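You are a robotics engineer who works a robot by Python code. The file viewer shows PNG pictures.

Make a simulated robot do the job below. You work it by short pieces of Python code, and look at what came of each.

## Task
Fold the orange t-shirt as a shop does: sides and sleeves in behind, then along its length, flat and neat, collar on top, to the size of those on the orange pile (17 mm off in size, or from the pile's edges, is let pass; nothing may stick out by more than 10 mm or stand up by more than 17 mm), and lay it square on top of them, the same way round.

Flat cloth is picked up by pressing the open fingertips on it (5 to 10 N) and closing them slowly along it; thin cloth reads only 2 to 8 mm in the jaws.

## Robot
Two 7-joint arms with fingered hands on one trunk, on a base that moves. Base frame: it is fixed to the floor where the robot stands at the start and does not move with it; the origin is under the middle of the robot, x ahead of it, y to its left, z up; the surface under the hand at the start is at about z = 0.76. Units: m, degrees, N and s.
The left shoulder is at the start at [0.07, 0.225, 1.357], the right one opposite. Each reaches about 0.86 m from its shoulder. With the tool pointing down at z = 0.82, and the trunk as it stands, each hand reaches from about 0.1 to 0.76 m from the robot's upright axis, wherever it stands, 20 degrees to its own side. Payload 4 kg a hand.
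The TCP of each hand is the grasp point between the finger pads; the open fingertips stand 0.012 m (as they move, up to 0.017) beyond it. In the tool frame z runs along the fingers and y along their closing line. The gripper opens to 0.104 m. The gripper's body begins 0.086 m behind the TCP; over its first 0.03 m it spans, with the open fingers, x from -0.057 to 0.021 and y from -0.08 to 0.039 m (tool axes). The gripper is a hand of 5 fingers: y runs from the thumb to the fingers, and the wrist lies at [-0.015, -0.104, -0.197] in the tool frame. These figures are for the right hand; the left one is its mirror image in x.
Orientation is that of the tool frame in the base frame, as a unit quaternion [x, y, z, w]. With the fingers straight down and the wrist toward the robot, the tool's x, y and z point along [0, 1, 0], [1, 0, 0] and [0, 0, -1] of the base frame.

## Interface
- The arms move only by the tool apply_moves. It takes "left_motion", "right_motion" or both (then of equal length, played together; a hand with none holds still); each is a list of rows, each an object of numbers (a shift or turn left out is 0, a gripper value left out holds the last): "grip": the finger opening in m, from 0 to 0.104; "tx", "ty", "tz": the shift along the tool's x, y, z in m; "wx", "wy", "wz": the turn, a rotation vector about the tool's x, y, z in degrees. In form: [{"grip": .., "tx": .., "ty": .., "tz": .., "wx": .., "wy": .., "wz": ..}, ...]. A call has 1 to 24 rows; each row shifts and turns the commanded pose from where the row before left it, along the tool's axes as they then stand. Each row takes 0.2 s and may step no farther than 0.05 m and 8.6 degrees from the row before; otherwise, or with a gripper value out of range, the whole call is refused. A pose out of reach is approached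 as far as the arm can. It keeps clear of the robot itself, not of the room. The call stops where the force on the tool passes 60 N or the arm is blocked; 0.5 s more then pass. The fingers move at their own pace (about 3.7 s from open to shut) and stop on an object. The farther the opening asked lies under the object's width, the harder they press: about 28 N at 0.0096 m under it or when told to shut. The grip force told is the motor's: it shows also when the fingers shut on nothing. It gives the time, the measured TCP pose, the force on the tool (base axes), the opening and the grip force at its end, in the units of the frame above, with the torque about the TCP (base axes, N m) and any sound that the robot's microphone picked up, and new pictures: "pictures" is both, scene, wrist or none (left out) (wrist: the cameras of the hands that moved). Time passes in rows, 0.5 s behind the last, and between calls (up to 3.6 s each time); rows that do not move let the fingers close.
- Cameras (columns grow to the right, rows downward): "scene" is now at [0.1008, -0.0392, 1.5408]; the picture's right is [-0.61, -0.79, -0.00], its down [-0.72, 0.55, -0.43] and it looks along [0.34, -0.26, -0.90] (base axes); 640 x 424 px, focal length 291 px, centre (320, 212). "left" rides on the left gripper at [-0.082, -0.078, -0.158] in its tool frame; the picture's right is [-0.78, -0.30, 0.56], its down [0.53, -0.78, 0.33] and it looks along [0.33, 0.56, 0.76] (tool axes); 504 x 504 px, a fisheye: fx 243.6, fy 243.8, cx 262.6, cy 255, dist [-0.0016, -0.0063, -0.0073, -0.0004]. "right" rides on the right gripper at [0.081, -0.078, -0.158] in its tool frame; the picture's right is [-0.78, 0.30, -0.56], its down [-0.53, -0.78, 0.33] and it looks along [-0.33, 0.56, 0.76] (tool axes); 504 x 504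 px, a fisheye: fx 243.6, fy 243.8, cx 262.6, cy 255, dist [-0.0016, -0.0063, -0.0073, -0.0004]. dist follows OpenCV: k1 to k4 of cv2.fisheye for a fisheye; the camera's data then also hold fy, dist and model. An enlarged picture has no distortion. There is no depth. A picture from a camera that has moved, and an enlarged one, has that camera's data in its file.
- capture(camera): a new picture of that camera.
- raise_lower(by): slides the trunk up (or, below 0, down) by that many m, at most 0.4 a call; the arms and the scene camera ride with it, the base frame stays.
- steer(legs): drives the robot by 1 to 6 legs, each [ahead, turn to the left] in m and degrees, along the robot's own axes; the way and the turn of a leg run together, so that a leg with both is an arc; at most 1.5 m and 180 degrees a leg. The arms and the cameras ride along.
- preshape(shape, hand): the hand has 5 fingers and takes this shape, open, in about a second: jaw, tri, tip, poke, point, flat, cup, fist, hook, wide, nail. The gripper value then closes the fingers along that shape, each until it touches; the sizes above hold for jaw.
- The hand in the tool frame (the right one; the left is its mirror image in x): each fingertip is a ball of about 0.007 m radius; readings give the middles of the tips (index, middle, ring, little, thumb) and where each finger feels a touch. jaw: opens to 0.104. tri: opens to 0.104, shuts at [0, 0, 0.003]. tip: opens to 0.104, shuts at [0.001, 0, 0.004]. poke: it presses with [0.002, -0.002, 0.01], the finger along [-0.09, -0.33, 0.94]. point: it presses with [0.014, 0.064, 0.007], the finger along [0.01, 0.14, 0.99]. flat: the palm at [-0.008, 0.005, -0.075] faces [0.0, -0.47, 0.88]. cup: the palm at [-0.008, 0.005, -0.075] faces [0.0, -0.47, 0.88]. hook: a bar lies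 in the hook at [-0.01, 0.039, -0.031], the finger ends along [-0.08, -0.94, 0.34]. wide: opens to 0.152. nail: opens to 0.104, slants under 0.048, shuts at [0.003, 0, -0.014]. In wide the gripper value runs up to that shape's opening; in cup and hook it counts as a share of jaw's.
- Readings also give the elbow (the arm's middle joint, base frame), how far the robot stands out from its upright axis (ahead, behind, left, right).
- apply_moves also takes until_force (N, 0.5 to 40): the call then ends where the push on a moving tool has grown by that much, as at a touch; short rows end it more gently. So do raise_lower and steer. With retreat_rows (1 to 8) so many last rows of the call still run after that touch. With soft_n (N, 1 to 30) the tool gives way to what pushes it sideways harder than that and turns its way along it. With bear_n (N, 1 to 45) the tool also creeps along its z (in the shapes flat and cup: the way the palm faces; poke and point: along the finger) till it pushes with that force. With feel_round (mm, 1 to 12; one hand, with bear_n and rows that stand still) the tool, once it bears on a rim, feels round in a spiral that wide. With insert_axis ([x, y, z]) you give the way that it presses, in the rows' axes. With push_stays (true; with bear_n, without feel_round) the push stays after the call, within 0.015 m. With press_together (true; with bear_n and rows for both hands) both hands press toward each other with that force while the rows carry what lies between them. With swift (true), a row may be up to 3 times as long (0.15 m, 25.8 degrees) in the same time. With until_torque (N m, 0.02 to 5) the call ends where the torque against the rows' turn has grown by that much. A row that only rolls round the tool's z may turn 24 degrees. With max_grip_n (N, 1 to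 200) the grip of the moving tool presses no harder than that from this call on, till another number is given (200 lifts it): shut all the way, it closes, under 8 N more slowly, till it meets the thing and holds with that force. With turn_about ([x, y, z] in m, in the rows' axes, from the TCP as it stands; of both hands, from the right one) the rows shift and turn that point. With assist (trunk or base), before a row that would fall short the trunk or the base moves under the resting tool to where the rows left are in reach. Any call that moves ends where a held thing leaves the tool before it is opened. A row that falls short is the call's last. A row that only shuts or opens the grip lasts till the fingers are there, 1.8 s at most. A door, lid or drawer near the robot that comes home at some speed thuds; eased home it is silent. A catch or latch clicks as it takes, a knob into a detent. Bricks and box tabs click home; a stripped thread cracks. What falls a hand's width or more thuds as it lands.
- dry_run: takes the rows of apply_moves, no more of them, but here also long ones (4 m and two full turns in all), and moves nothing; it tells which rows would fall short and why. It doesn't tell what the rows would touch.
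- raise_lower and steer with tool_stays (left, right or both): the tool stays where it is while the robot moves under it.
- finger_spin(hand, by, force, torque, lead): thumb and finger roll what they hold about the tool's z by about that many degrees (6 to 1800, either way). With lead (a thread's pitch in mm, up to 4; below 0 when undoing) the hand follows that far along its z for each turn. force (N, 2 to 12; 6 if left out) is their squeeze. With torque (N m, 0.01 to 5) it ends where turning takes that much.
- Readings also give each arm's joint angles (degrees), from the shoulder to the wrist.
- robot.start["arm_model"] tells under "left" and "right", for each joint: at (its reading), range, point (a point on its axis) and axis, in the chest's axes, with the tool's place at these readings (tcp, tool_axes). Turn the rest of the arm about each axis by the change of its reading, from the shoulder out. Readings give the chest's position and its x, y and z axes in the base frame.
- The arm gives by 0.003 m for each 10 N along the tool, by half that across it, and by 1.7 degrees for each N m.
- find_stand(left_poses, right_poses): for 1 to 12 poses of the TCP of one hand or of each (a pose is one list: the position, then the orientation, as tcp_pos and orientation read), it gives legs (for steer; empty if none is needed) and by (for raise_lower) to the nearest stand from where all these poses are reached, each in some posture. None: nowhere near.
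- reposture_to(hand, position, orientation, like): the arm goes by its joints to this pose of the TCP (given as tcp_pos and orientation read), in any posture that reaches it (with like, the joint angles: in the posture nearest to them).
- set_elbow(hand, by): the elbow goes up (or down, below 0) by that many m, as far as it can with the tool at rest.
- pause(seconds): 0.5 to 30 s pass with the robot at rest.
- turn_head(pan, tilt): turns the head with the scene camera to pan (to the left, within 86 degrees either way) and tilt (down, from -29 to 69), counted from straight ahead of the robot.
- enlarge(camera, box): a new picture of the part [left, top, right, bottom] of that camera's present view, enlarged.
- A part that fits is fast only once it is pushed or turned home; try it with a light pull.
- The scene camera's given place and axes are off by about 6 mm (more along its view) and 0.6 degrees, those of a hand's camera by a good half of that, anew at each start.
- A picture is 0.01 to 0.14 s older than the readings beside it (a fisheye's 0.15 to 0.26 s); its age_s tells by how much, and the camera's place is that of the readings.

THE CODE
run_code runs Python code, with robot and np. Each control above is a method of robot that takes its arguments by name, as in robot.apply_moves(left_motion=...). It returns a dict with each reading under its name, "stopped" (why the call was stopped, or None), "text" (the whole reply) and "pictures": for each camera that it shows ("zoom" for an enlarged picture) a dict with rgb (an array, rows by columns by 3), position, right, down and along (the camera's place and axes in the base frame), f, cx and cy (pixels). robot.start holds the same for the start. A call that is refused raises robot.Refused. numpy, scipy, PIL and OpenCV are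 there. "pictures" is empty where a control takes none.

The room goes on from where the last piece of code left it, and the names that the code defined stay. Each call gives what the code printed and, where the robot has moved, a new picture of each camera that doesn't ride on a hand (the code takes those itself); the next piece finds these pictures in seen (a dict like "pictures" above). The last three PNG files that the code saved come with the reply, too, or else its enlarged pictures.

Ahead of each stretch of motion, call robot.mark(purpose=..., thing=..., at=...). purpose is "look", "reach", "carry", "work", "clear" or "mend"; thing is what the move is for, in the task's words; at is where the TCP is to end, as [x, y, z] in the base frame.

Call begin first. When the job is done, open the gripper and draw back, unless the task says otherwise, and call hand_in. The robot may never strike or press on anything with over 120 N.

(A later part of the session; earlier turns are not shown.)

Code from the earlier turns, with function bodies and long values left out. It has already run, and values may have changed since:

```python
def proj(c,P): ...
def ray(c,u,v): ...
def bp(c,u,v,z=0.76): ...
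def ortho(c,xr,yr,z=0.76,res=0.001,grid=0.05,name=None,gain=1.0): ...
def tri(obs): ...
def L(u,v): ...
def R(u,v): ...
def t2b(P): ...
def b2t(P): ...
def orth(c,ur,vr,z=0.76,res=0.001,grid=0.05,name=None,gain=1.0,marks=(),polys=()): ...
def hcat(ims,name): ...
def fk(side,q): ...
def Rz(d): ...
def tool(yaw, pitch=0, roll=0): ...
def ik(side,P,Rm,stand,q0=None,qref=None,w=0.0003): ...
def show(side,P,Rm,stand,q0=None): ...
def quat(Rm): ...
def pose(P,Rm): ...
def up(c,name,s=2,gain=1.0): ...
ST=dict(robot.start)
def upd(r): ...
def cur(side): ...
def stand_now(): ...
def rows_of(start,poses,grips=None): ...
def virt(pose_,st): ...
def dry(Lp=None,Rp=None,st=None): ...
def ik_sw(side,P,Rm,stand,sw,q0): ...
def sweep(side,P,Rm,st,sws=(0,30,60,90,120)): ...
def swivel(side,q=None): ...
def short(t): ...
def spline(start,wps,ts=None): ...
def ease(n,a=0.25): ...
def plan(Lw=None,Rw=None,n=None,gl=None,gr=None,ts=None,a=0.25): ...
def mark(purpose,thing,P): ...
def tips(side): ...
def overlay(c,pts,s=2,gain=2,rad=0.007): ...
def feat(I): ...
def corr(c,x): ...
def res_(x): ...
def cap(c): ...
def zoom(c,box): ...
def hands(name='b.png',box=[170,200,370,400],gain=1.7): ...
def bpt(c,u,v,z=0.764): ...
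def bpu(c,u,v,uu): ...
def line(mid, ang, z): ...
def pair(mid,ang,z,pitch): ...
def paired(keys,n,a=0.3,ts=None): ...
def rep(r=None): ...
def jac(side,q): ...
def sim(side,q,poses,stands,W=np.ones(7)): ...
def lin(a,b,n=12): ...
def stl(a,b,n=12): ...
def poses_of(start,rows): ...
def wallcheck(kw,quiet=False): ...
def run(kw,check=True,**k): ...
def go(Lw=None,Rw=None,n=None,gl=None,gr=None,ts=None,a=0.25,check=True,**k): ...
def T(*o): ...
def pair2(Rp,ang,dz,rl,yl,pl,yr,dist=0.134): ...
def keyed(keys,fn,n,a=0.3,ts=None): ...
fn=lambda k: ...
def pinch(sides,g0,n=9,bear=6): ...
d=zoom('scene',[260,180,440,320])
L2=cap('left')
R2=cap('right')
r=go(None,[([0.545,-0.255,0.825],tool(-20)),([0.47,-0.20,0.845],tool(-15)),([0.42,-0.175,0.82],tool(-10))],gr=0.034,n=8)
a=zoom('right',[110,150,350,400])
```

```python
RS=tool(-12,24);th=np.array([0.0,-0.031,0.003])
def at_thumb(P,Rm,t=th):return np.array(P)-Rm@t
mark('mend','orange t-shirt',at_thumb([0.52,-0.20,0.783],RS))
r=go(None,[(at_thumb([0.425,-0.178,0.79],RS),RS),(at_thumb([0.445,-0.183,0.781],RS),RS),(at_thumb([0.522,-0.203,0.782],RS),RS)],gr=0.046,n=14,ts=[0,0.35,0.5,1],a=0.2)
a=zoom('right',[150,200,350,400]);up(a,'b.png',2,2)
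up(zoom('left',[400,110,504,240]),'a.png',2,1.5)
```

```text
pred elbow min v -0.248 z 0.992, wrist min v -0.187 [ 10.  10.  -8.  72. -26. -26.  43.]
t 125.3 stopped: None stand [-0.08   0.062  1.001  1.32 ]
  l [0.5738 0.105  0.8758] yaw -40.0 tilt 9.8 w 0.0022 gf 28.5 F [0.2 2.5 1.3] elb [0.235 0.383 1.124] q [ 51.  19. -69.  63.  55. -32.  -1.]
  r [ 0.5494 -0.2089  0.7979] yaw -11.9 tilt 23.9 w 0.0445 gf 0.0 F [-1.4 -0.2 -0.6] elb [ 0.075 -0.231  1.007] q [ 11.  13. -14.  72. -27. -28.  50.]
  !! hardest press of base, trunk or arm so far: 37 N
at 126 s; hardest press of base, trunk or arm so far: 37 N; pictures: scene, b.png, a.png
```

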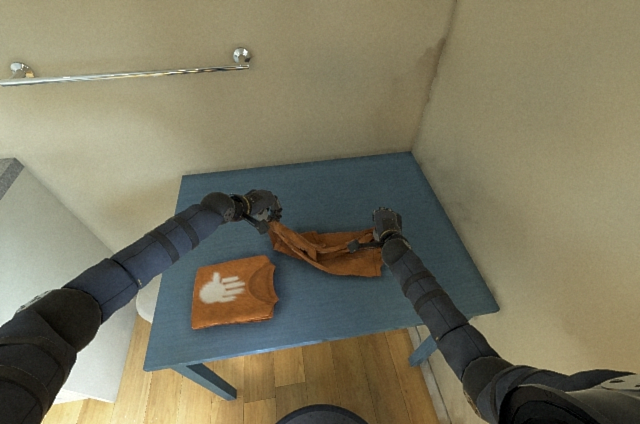

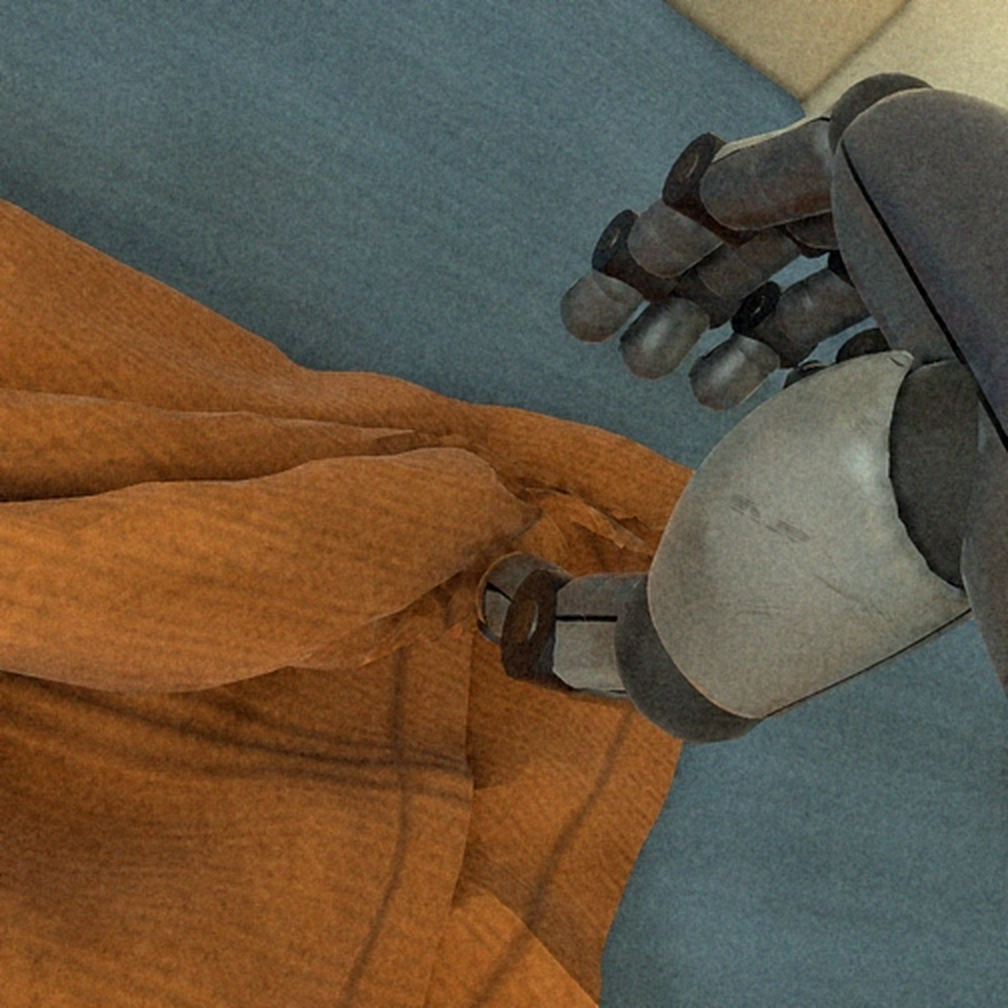

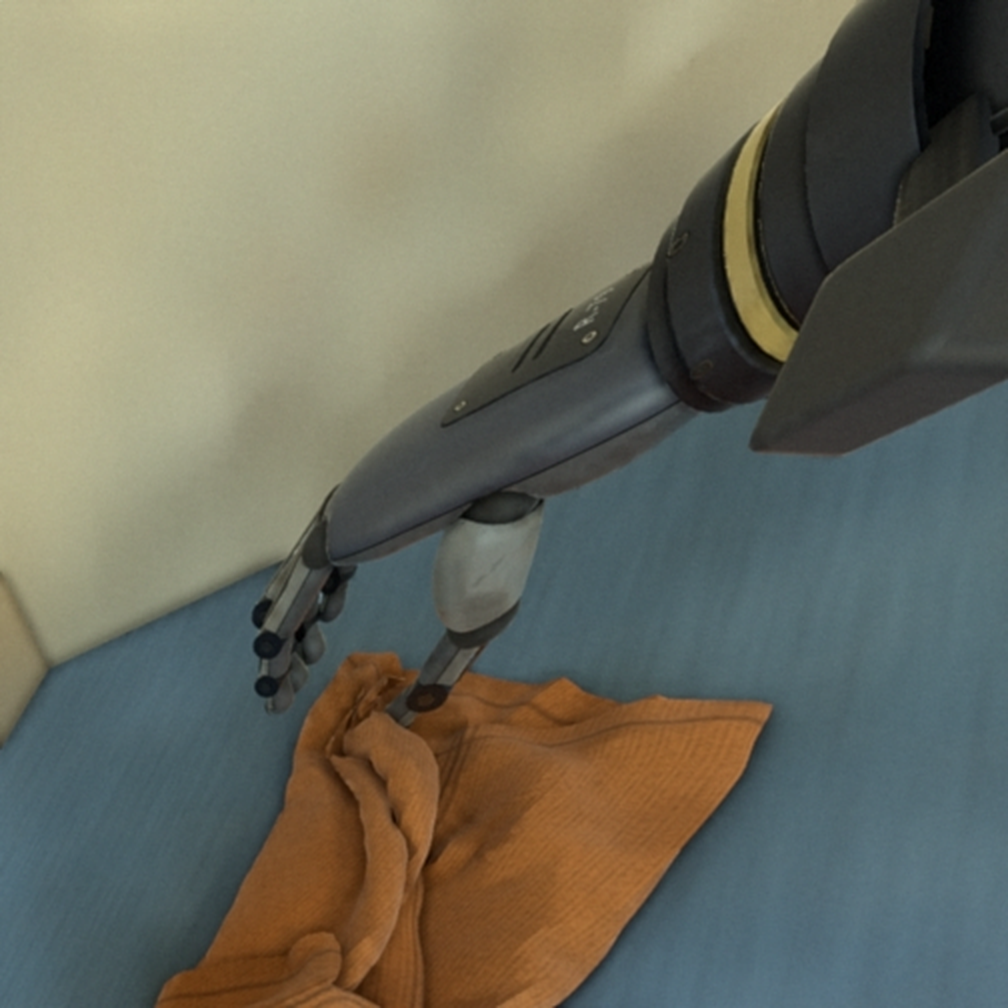

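```python
print(bpt(a,468/2,778/2,0.768))
orth(a,(0.42,0.60),(-0.29,-0.08),z=0.768,res=0.0002,grid=0.02,gain=2,marks=tips('right'),name='a.png')
```

```text
[ 0.496  -0.2013  0.768 ]
at 126 s; hardest press of base, trunk or arm so far: 37 N; pictures: a.png
```

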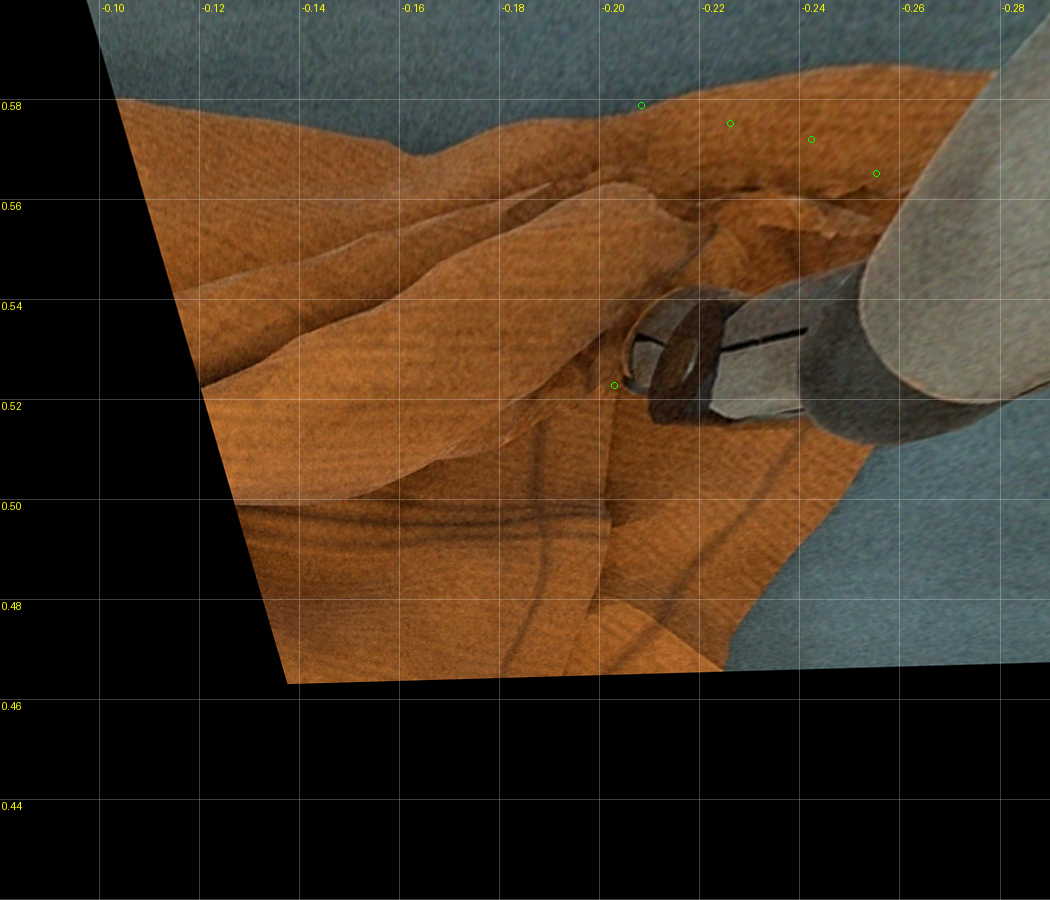

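```python
RP=tool(-2,0,-8)
mark('mend','orange t-shirt',[0.497,-0.187,0.78])
r=go(None,[(at_thumb([0.545,-0.188,0.783],RS),RS),(at_thumb([0.52,-0.19,0.80],RS),tool(-8,18,-2)),([0.497,-0.187,0.80],RP)],gr=0.034,n=11,ts=[0,0.3,0.55,1],a=0.2)
a=zoom('right',[170,200,350,400]);up(a,'b.png',2,2)
orth(a,(0.42,0.60),(-0.29,-0.08),z=0.768,res=0.0002,grid=0.02,gain=2,marks=tips('right'),name='a.png')
```

```text
pred elbow min v -0.278 z 1.008, wrist min v -0.185 [ 17.  22. -27.  81.   3. -57.  29.]
t 128.4 stopped: None stand [-0.08   0.062  1.001  1.32 ]
  l [0.5739 0.105  0.8757] yaw -40.0 tilt 9.8 w 0.0022 gf 27.9 F [0.3 2.5 1.4] elb [0.235 0.383 1.124] q [ 51.  19. -69.  63.  55. -32.  -1.]
  r [ 0.4964 -0.1866  0.7992] yaw -2.1 tilt 8.1 w 0.0336 gf 0.2 F [-0.  -0.5  1. ] elb [ 0.102 -0.276  1.029] q [ 17.  22. -27.  81.   3. -57.  29.]
  !! hardest press of base, trunk or arm so far: 37 N
at 128 s; hardest press of base, trunk or arm so far: 37 N; pictures: scene, b.png, a.png
```

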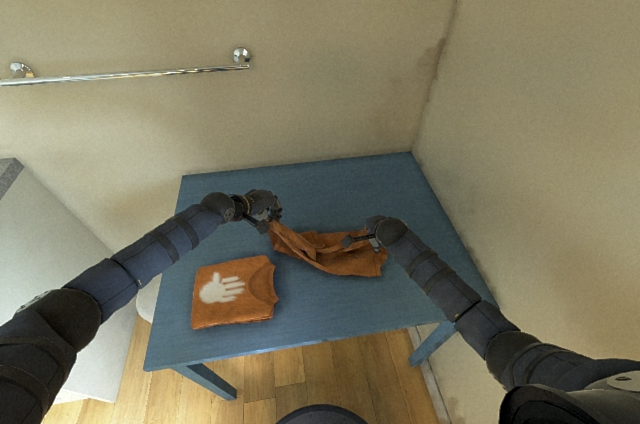

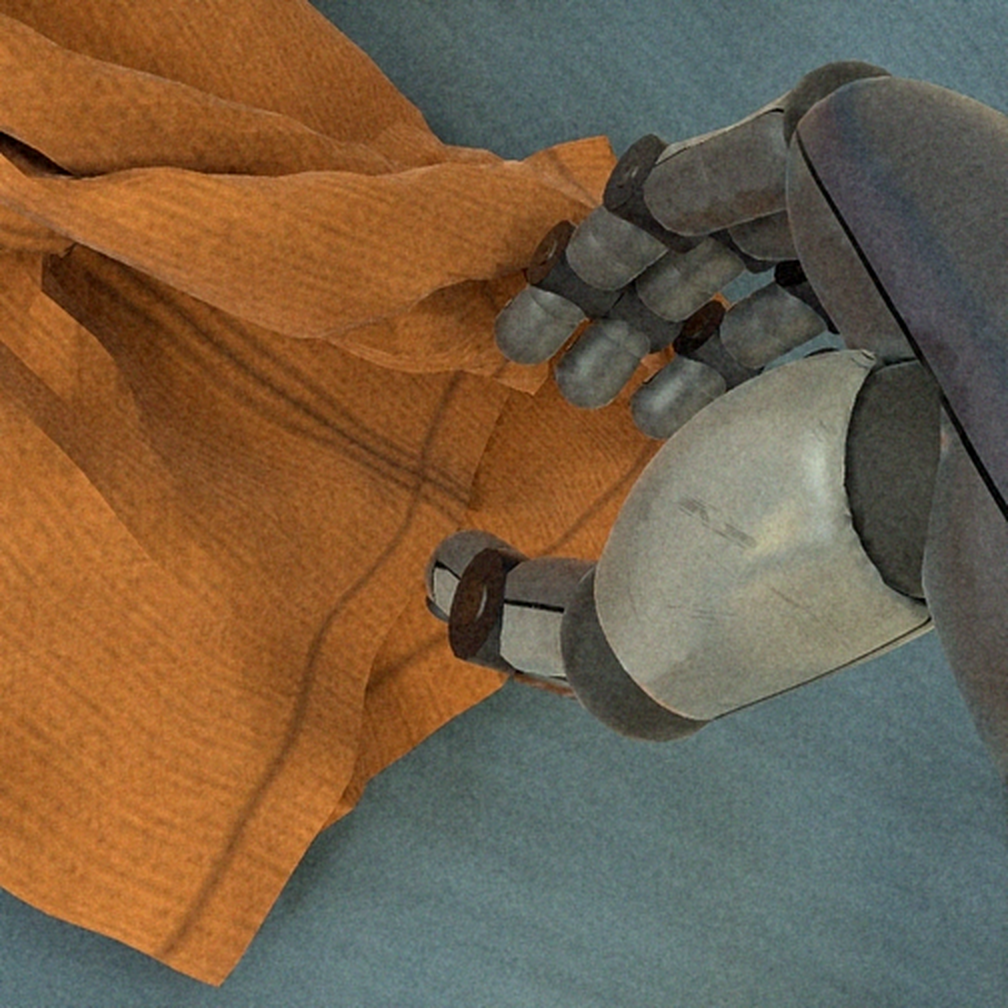

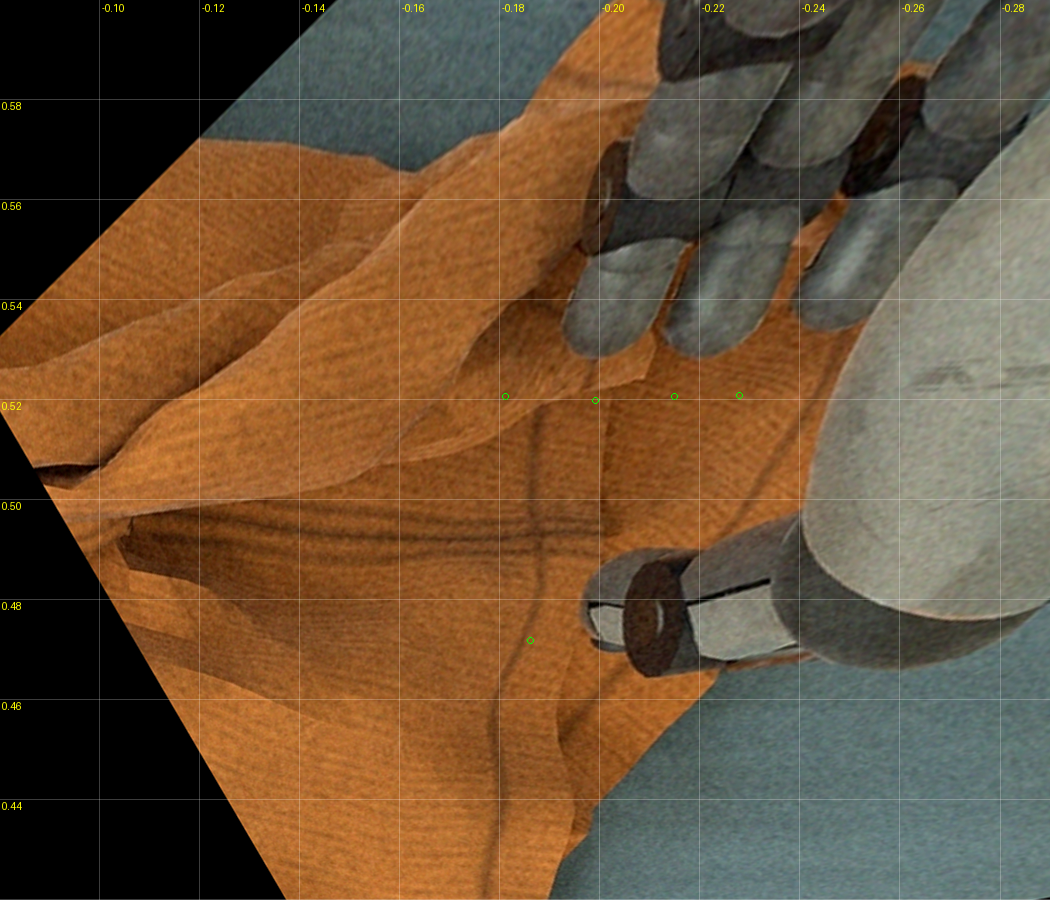

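```python
r=go(None,[([0.486,-0.184,0.792],RP),([0.485,-0.184,0.781],RP)],gr=0.032,n=4)
up(zoom('right',[190,230,330,380]),'a.png',1.6,2)
r=pinch(['right'],0.032,n=8,bear=4)
up(zoom('right',[190,230,330,380]),'b.png',1.6,2)
r=go(None,[([0.475,-0.188,0.84],tool(-2,0,-4))],n=6)
hcat([up(zoom('right',[150,200,350,420]),None,1.7,2),up(zoom('left',[400,110,504,240]),None,1.7,1.5)],'c.png')
```

```text
pred elbow min v -0.276 z 1.025, wrist min v -0.169 [ 15.  22. -27.  80.   1. -55.  30.]
t 129.6 stopped: None stand [-0.08   0.062  1.001  1.32 ]
  l [0.5739 0.105  0.8758] yaw -40.0 tilt 9.8 w 0.0022 gf 27.7 F [0.1 2.6 1.3] elb [0.235 0.383 1.124] q [ 51.  19. -69.  63.  55. -32.  -1.]
  r [ 0.4846 -0.1844  0.7811] yaw -2.1 tilt 8.1 w 0.0328 gf 0.1 F [-0.5 -0.3  1.8] elb [ 0.091 -0.273  1.024] q [ 15.  22. -27.  80.   1. -55.  30.]
  !! hardest press of base, trunk or arm so far: 37 N
t 133.8 stopped: stopped in row 9 (right hand): the held thing left the tool; the commanded pose is now the measured one stand [-0.08   0.062  1.001  1.32 ]
  l [0.574  0.1052 0.8757] yaw -40.0 tilt 9.8 w 0.0022 gf 28.6 F [0.2 2.6 1.3] elb [0.235 0.383 1.124] q [ 51.  19. -69.  63.  55. -32.  -1.]
  r [ 0.485  -0.1852  0.7728] yaw -2.1 tilt 8.1 w 0.0076 gf 20.0 F [-0.3 -0.4  0.9] elb [ 0.092 -0.271  1.024] q [ 15.  21. -27.  78.   0. -53.  30.]
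  !! hardest press of base, trunk or arm so far: 37 N
  !! stopped in row 9 (right hand): the held thing left the tool; the commanded pose is now the measured one
   right [[0.006, 0.0086, 0.0021], [-0.0117, 0.0068, 0.0022], [-0.0282, 0.0086, -0.0003], [-0.0426, 0.0097, -0.0128], [0.0001, -0.0006, 0.0]]
  pred elbow min v -0.300 z 1.024, wrist min v -0.186 [ 13.  26. -24.  93.   9. -63.  28.]
t 134.7 stopped: stopped in row 3 (right hand): the held thing left the tool; the commanded pose is now the measured one stand [-0.08   0.062  1.001  1.32 ]
  l [0.5736 0.1049 0.876 ] yaw -40.0 tilt 9.8 w 0.0022 gf 27.9 F [-0.2  2.3  1.4] elb [0.235 0.383 1.124] q [ 51.  19. -69.  63.  55. -32.  -1.]
  r [ 0.4803 -0.1867  0.7996] yaw -2.1 tilt 6.7 w 0.0081 gf 0.1 F [-0.3 -0.1 -0.9] elb [ 0.085 -0.283  1.026] q [ 14.  23. -26.  85.   3. -57.  29.]
  !! hardest press of base, trunk or arm so far: 37 N
  !! stopped in row 3 (right hand): the held thing left the tool; the commanded pose is now the measured one
at 135 s; hardest press of base, trunk or arm so far: 37 N; pictures: scene, a.png, b.png, c.png
```

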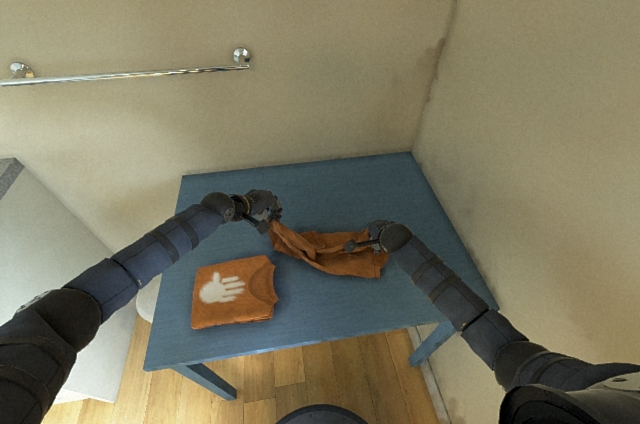

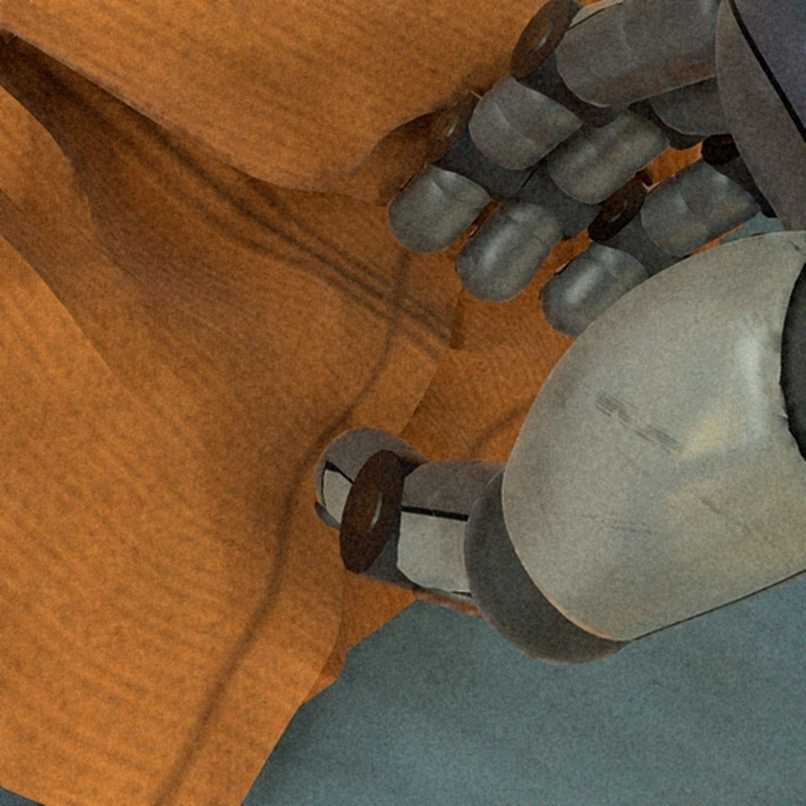

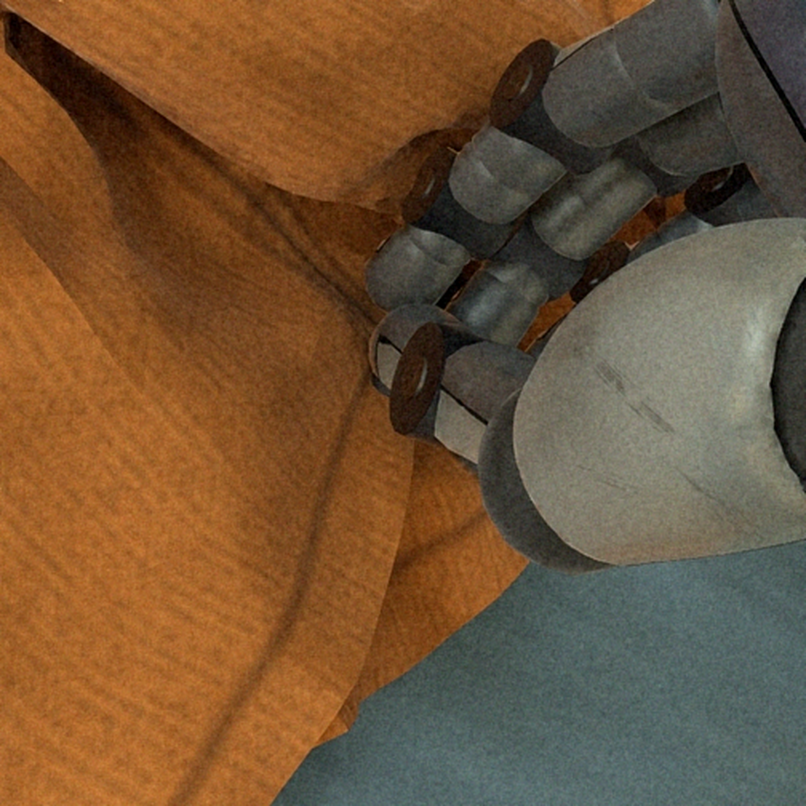

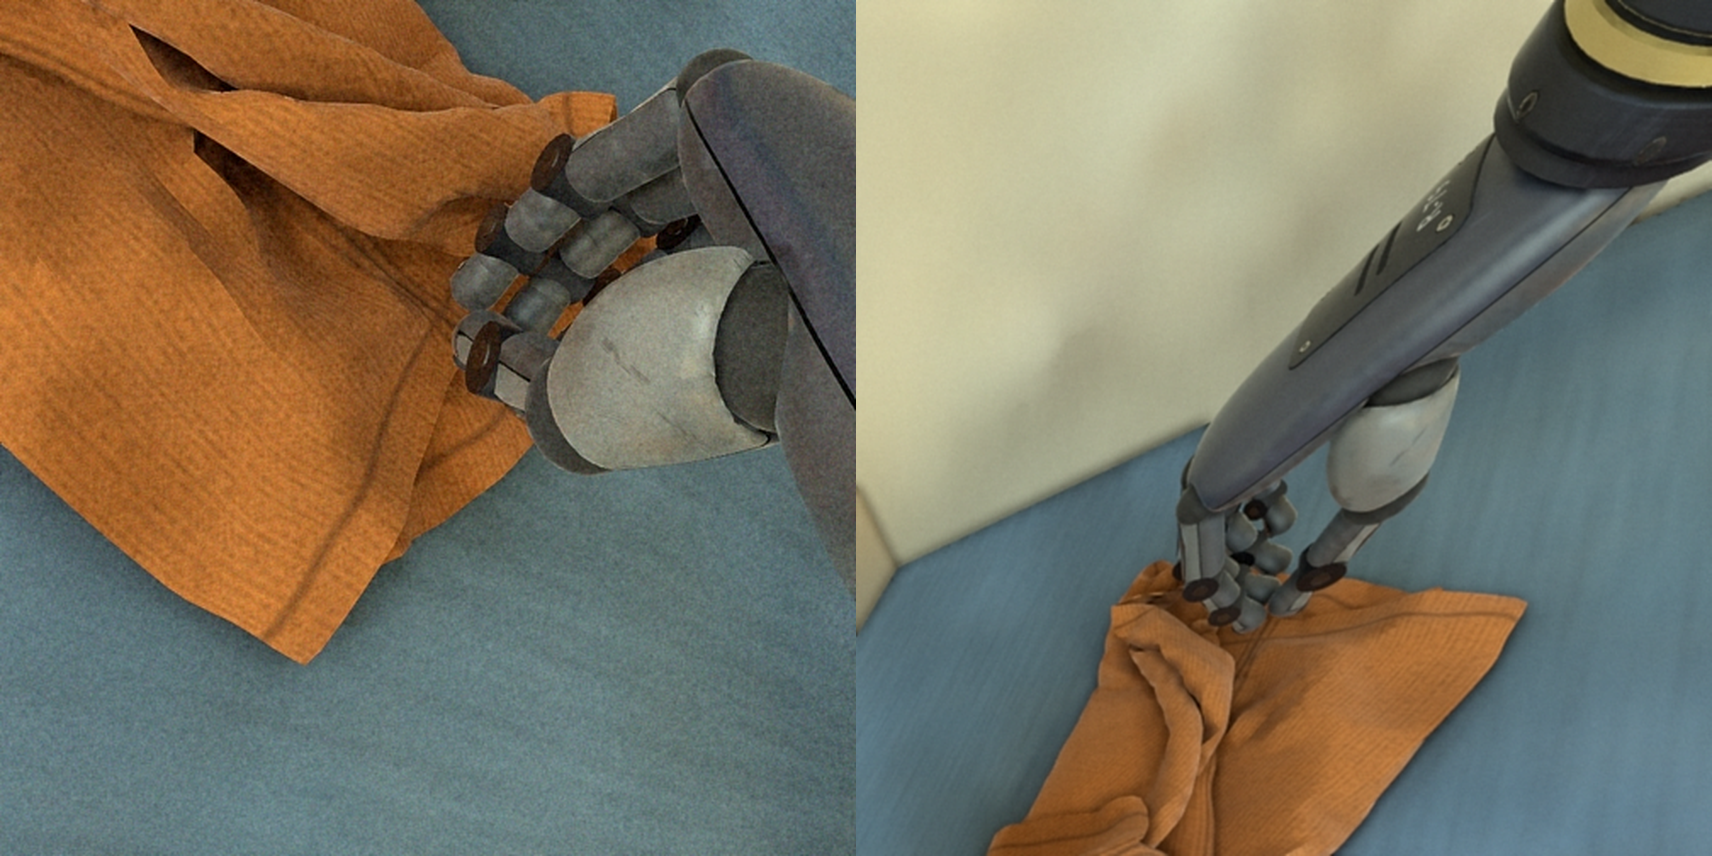

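```python
r=go(None,[([0.484,-0.184,0.795],RP)],gr=0.038,n=5)
a=zoom('right',[170,200,350,400]);up(a,'b.png',2,2)
orth(a,(0.42,0.60),(-0.29,-0.08),z=0.768,res=0.0002,grid=0.02,gain=2,marks=tips('right'),name='a.png')
```

```text
pred elbow min v -0.282 z 1.026, wrist min v -0.174 [ 15.  22. -26.  83.   2. -57.  29.]
t 136.0 stopped: None stand [-0.08   0.062  1.001  1.32 ]
  l [0.574  0.1051 0.8757] yaw -40.0 tilt 9.8 w 0.0022 gf 28.0 F [-0.1  2.4  1.4] elb [0.235 0.383 1.124] q [ 51.  19. -69.  63.  55. -32.  -1.]
  r [ 0.4842 -0.1833  0.7947] yaw -2.0 tilt 7.9 w 0.037 gf 0.1 F [-1.4 -0.8  1.9] elb [ 0.091 -0.277  1.025] q [ 15.  22. -26.  83.   2. -57.  30.]
  !! hardest press of base, trunk or arm so far: 37 N
at 136 s; hardest press of base, trunk or arm so far: 37 N; pictures: scene, b.png, a.png
```

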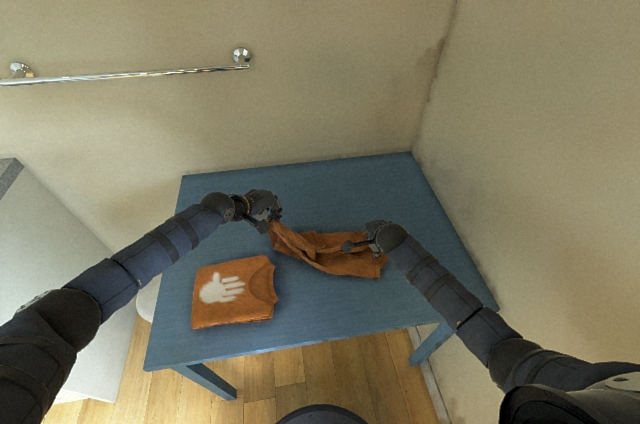

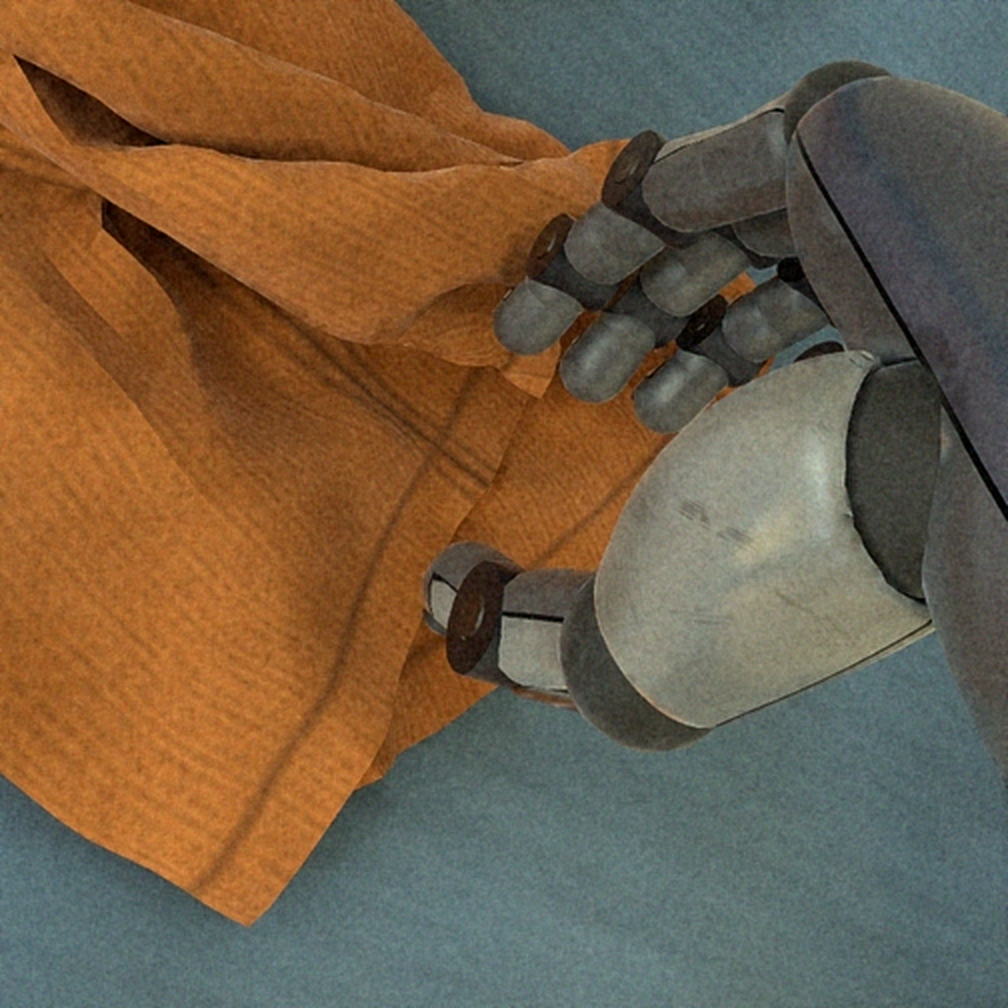

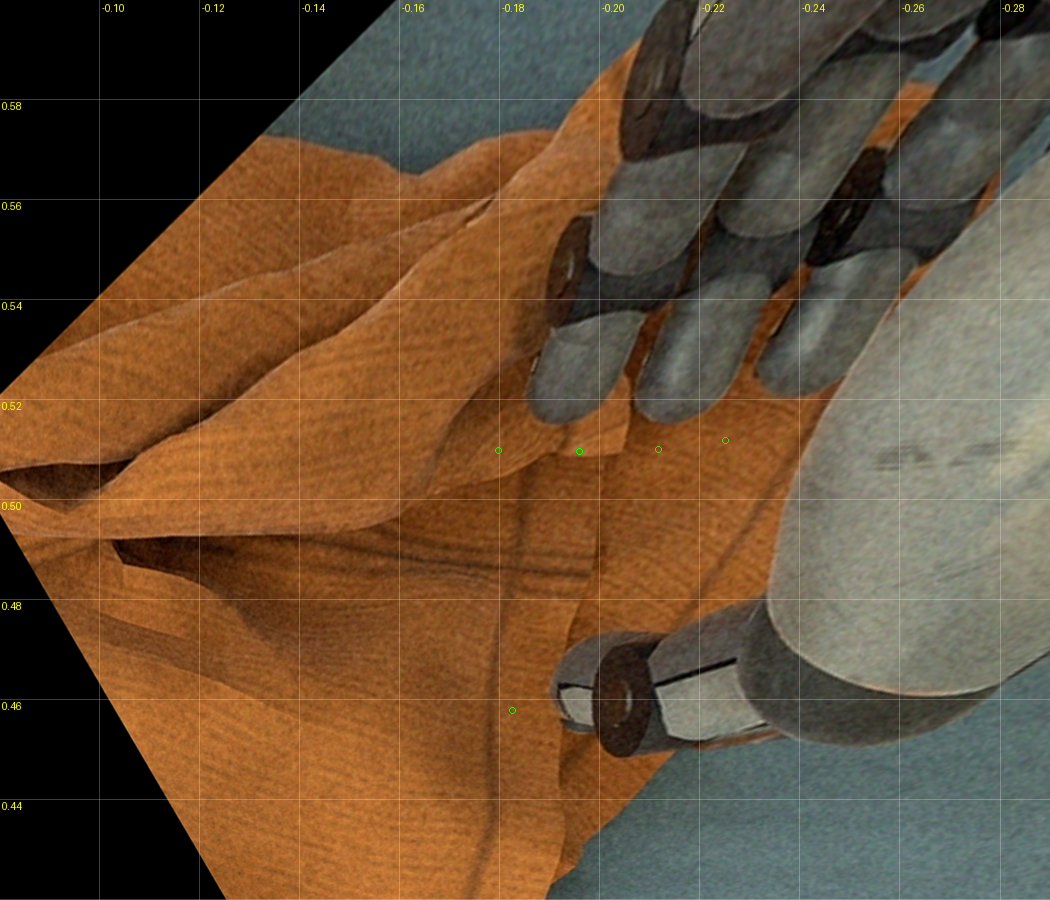

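```python
def pinch(sides,g0,n=9,bear=7,still=5):
    rows=[dict(grip=g0)]*still+[dict(grip=float(g)) for g in np.linspace(g0,0,n+1)[1:]]+[dict(grip=0.0)]*2
    r=robot.apply_moves(**{s+'_motion':rows for s in sides},bear_n=bear);rep(r)
    if r['stopped']:
        r=robot.apply_moves(**{s+'_motion':[dict(grip=0.0)]*4 for s in sides},bear_n=bear);rep(r)
    for s in sides:print('  ',s,ST[s+'_fingertips'])
    return r
RP=tool(-2,1,-5)
r=go(None,[([0.470,-0.180,0.787],RP),([0.472,-0.180,0.776],RP)],gr=0.041,n=4)
up(zoom('right',[190,230,330,380]),'a.png',1.6,2)
r=pinch(['right'],0.041,n=10,bear=7)
up(zoom('right',[190,230,330,380]),'b.png',1.6,2)
```

```text
pred elbow min v -0.282 z 1.022, wrist min v -0.174 [ 12.  22. -26.  82.   2. -52.  31.]
t 137.2 stopped: None stand [-0.08   0.062  1.001  1.32 ]
  l [0.5739 0.1051 0.8759] yaw -40.0 tilt 9.8 w 0.0022 gf 28.2 F [0.1 1.4 1.5] elb [0.235 0.383 1.124] q [ 51.  19. -69.  63.  55. -32.  -1.]
  r [ 0.4718 -0.1805  0.7761] yaw -2.0 tilt 5.4 w 0.0403 gf 0.2 F [-1.1 -1.3  2.5] elb [ 0.076 -0.278  1.021] q [ 12.  22. -26.  82.   2. -52.  31.]
  !! hardest press of base, trunk or arm so far: 37 N
t 142.6 stopped: None stand [-0.081  0.063  1.001  1.32 ]
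  l [0.5732 0.1055 0.8763] yaw -40.0 tilt 9.8 w 0.0022 gf 28.1 F [-0.5  1.6  0.9] elb [0.235 0.383 1.124] q [ 51.  19. -69.  63.  55. -32.  -1.]
  r [ 0.4732 -0.1816  0.7728] yaw -2.0 tilt 5.4 w 0.0095 gf 27.9 F [-0.5 -2.8  9. ] elb [ 0.077 -0.276  1.021] q [ 12.  22. -26.  81.   2. -51.  31.]
  !! hardest press of base, trunk or arm so far: 37 N
   right [[0.0076, 0.0121, 0.0026], [-0.0111, 0.0121, 0.0026], [-0.028, 0.0089, 0.0009], [-0.0422, 0.0118, -0.0127], [0.0012, -0.003, 0.0003]]
at 143 s; hardest press of base, trunk or arm so far: 37 N; pictures: scene, a.png, b.png
```

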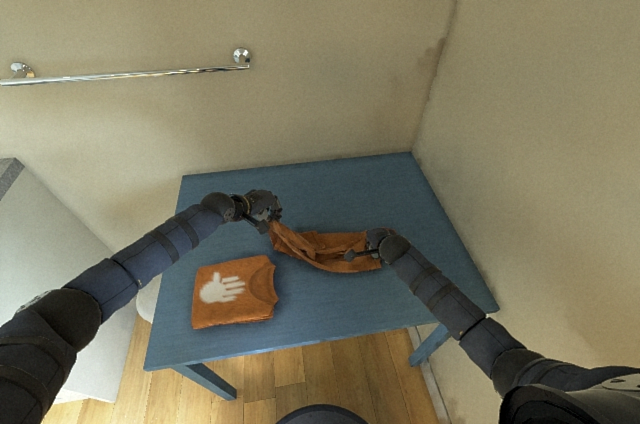

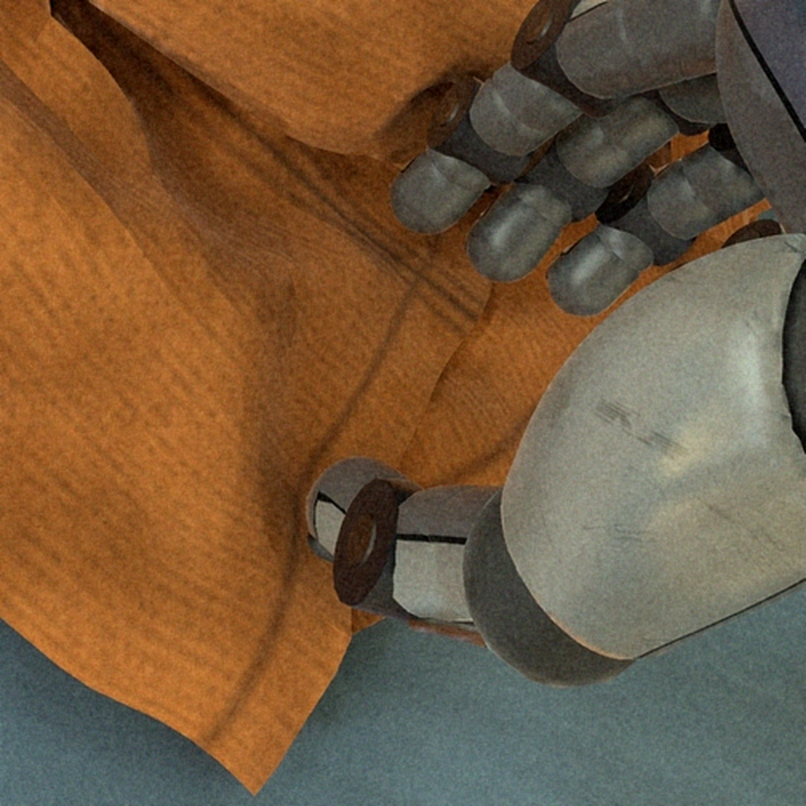

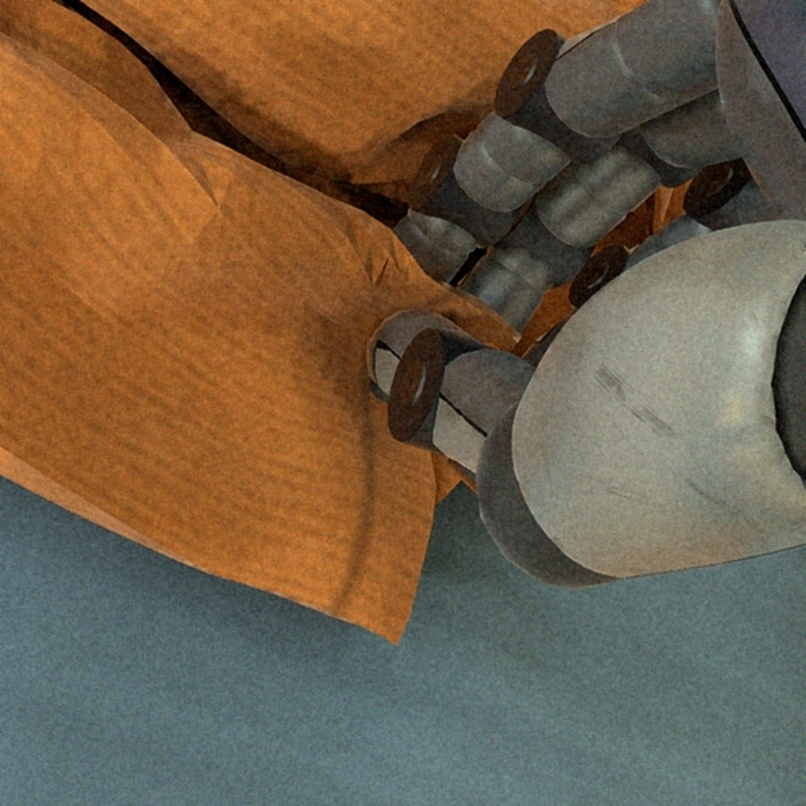

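```python
r=go([([0.565,0.095,0.90],tool(-38,10))],[([0.46,-0.195,0.88],tool(-2,2,-2))],n=8)
up(zoom('right',[120,190,350,420]),'a.png',2,2);up(zoom('left',[380,110,504,260]),'b.png',2,1.5);up(zoom('scene',[290,200,430,310]),'c.png',2,1.5)
```

```text
pred elbow min v -0.320 z 1.022, wrist min v -0.199 [ 10.  30. -20. 102.  12. -66.  29.]
t 145.6 stopped: None stand [-0.08   0.062  0.996  1.32 ]
  l [0.5652 0.0943 0.8996] yaw -38.1 tilt 9.9 w 0.0022 gf 27.6 F [0.5 2.8 1.2] elb [0.232 0.389 1.124] q [ 50.  20. -67.  70.  47. -37.   8.]
  r [ 0.4596 -0.1948  0.8762] yaw -2.2 tilt 2.4 w 0.0062 gf 27.5 F [-0.2  0.6 -2.3] elb [ 0.064 -0.317  1.037] q [ 10.  30. -20. 102.  12. -66.  29.]
  !! hardest press of base, trunk or arm so far: 37 N
at 147 s; hardest press of base, trunk or arm so far: 37 N; pictures: scene, a.png, b.png, c.png
```

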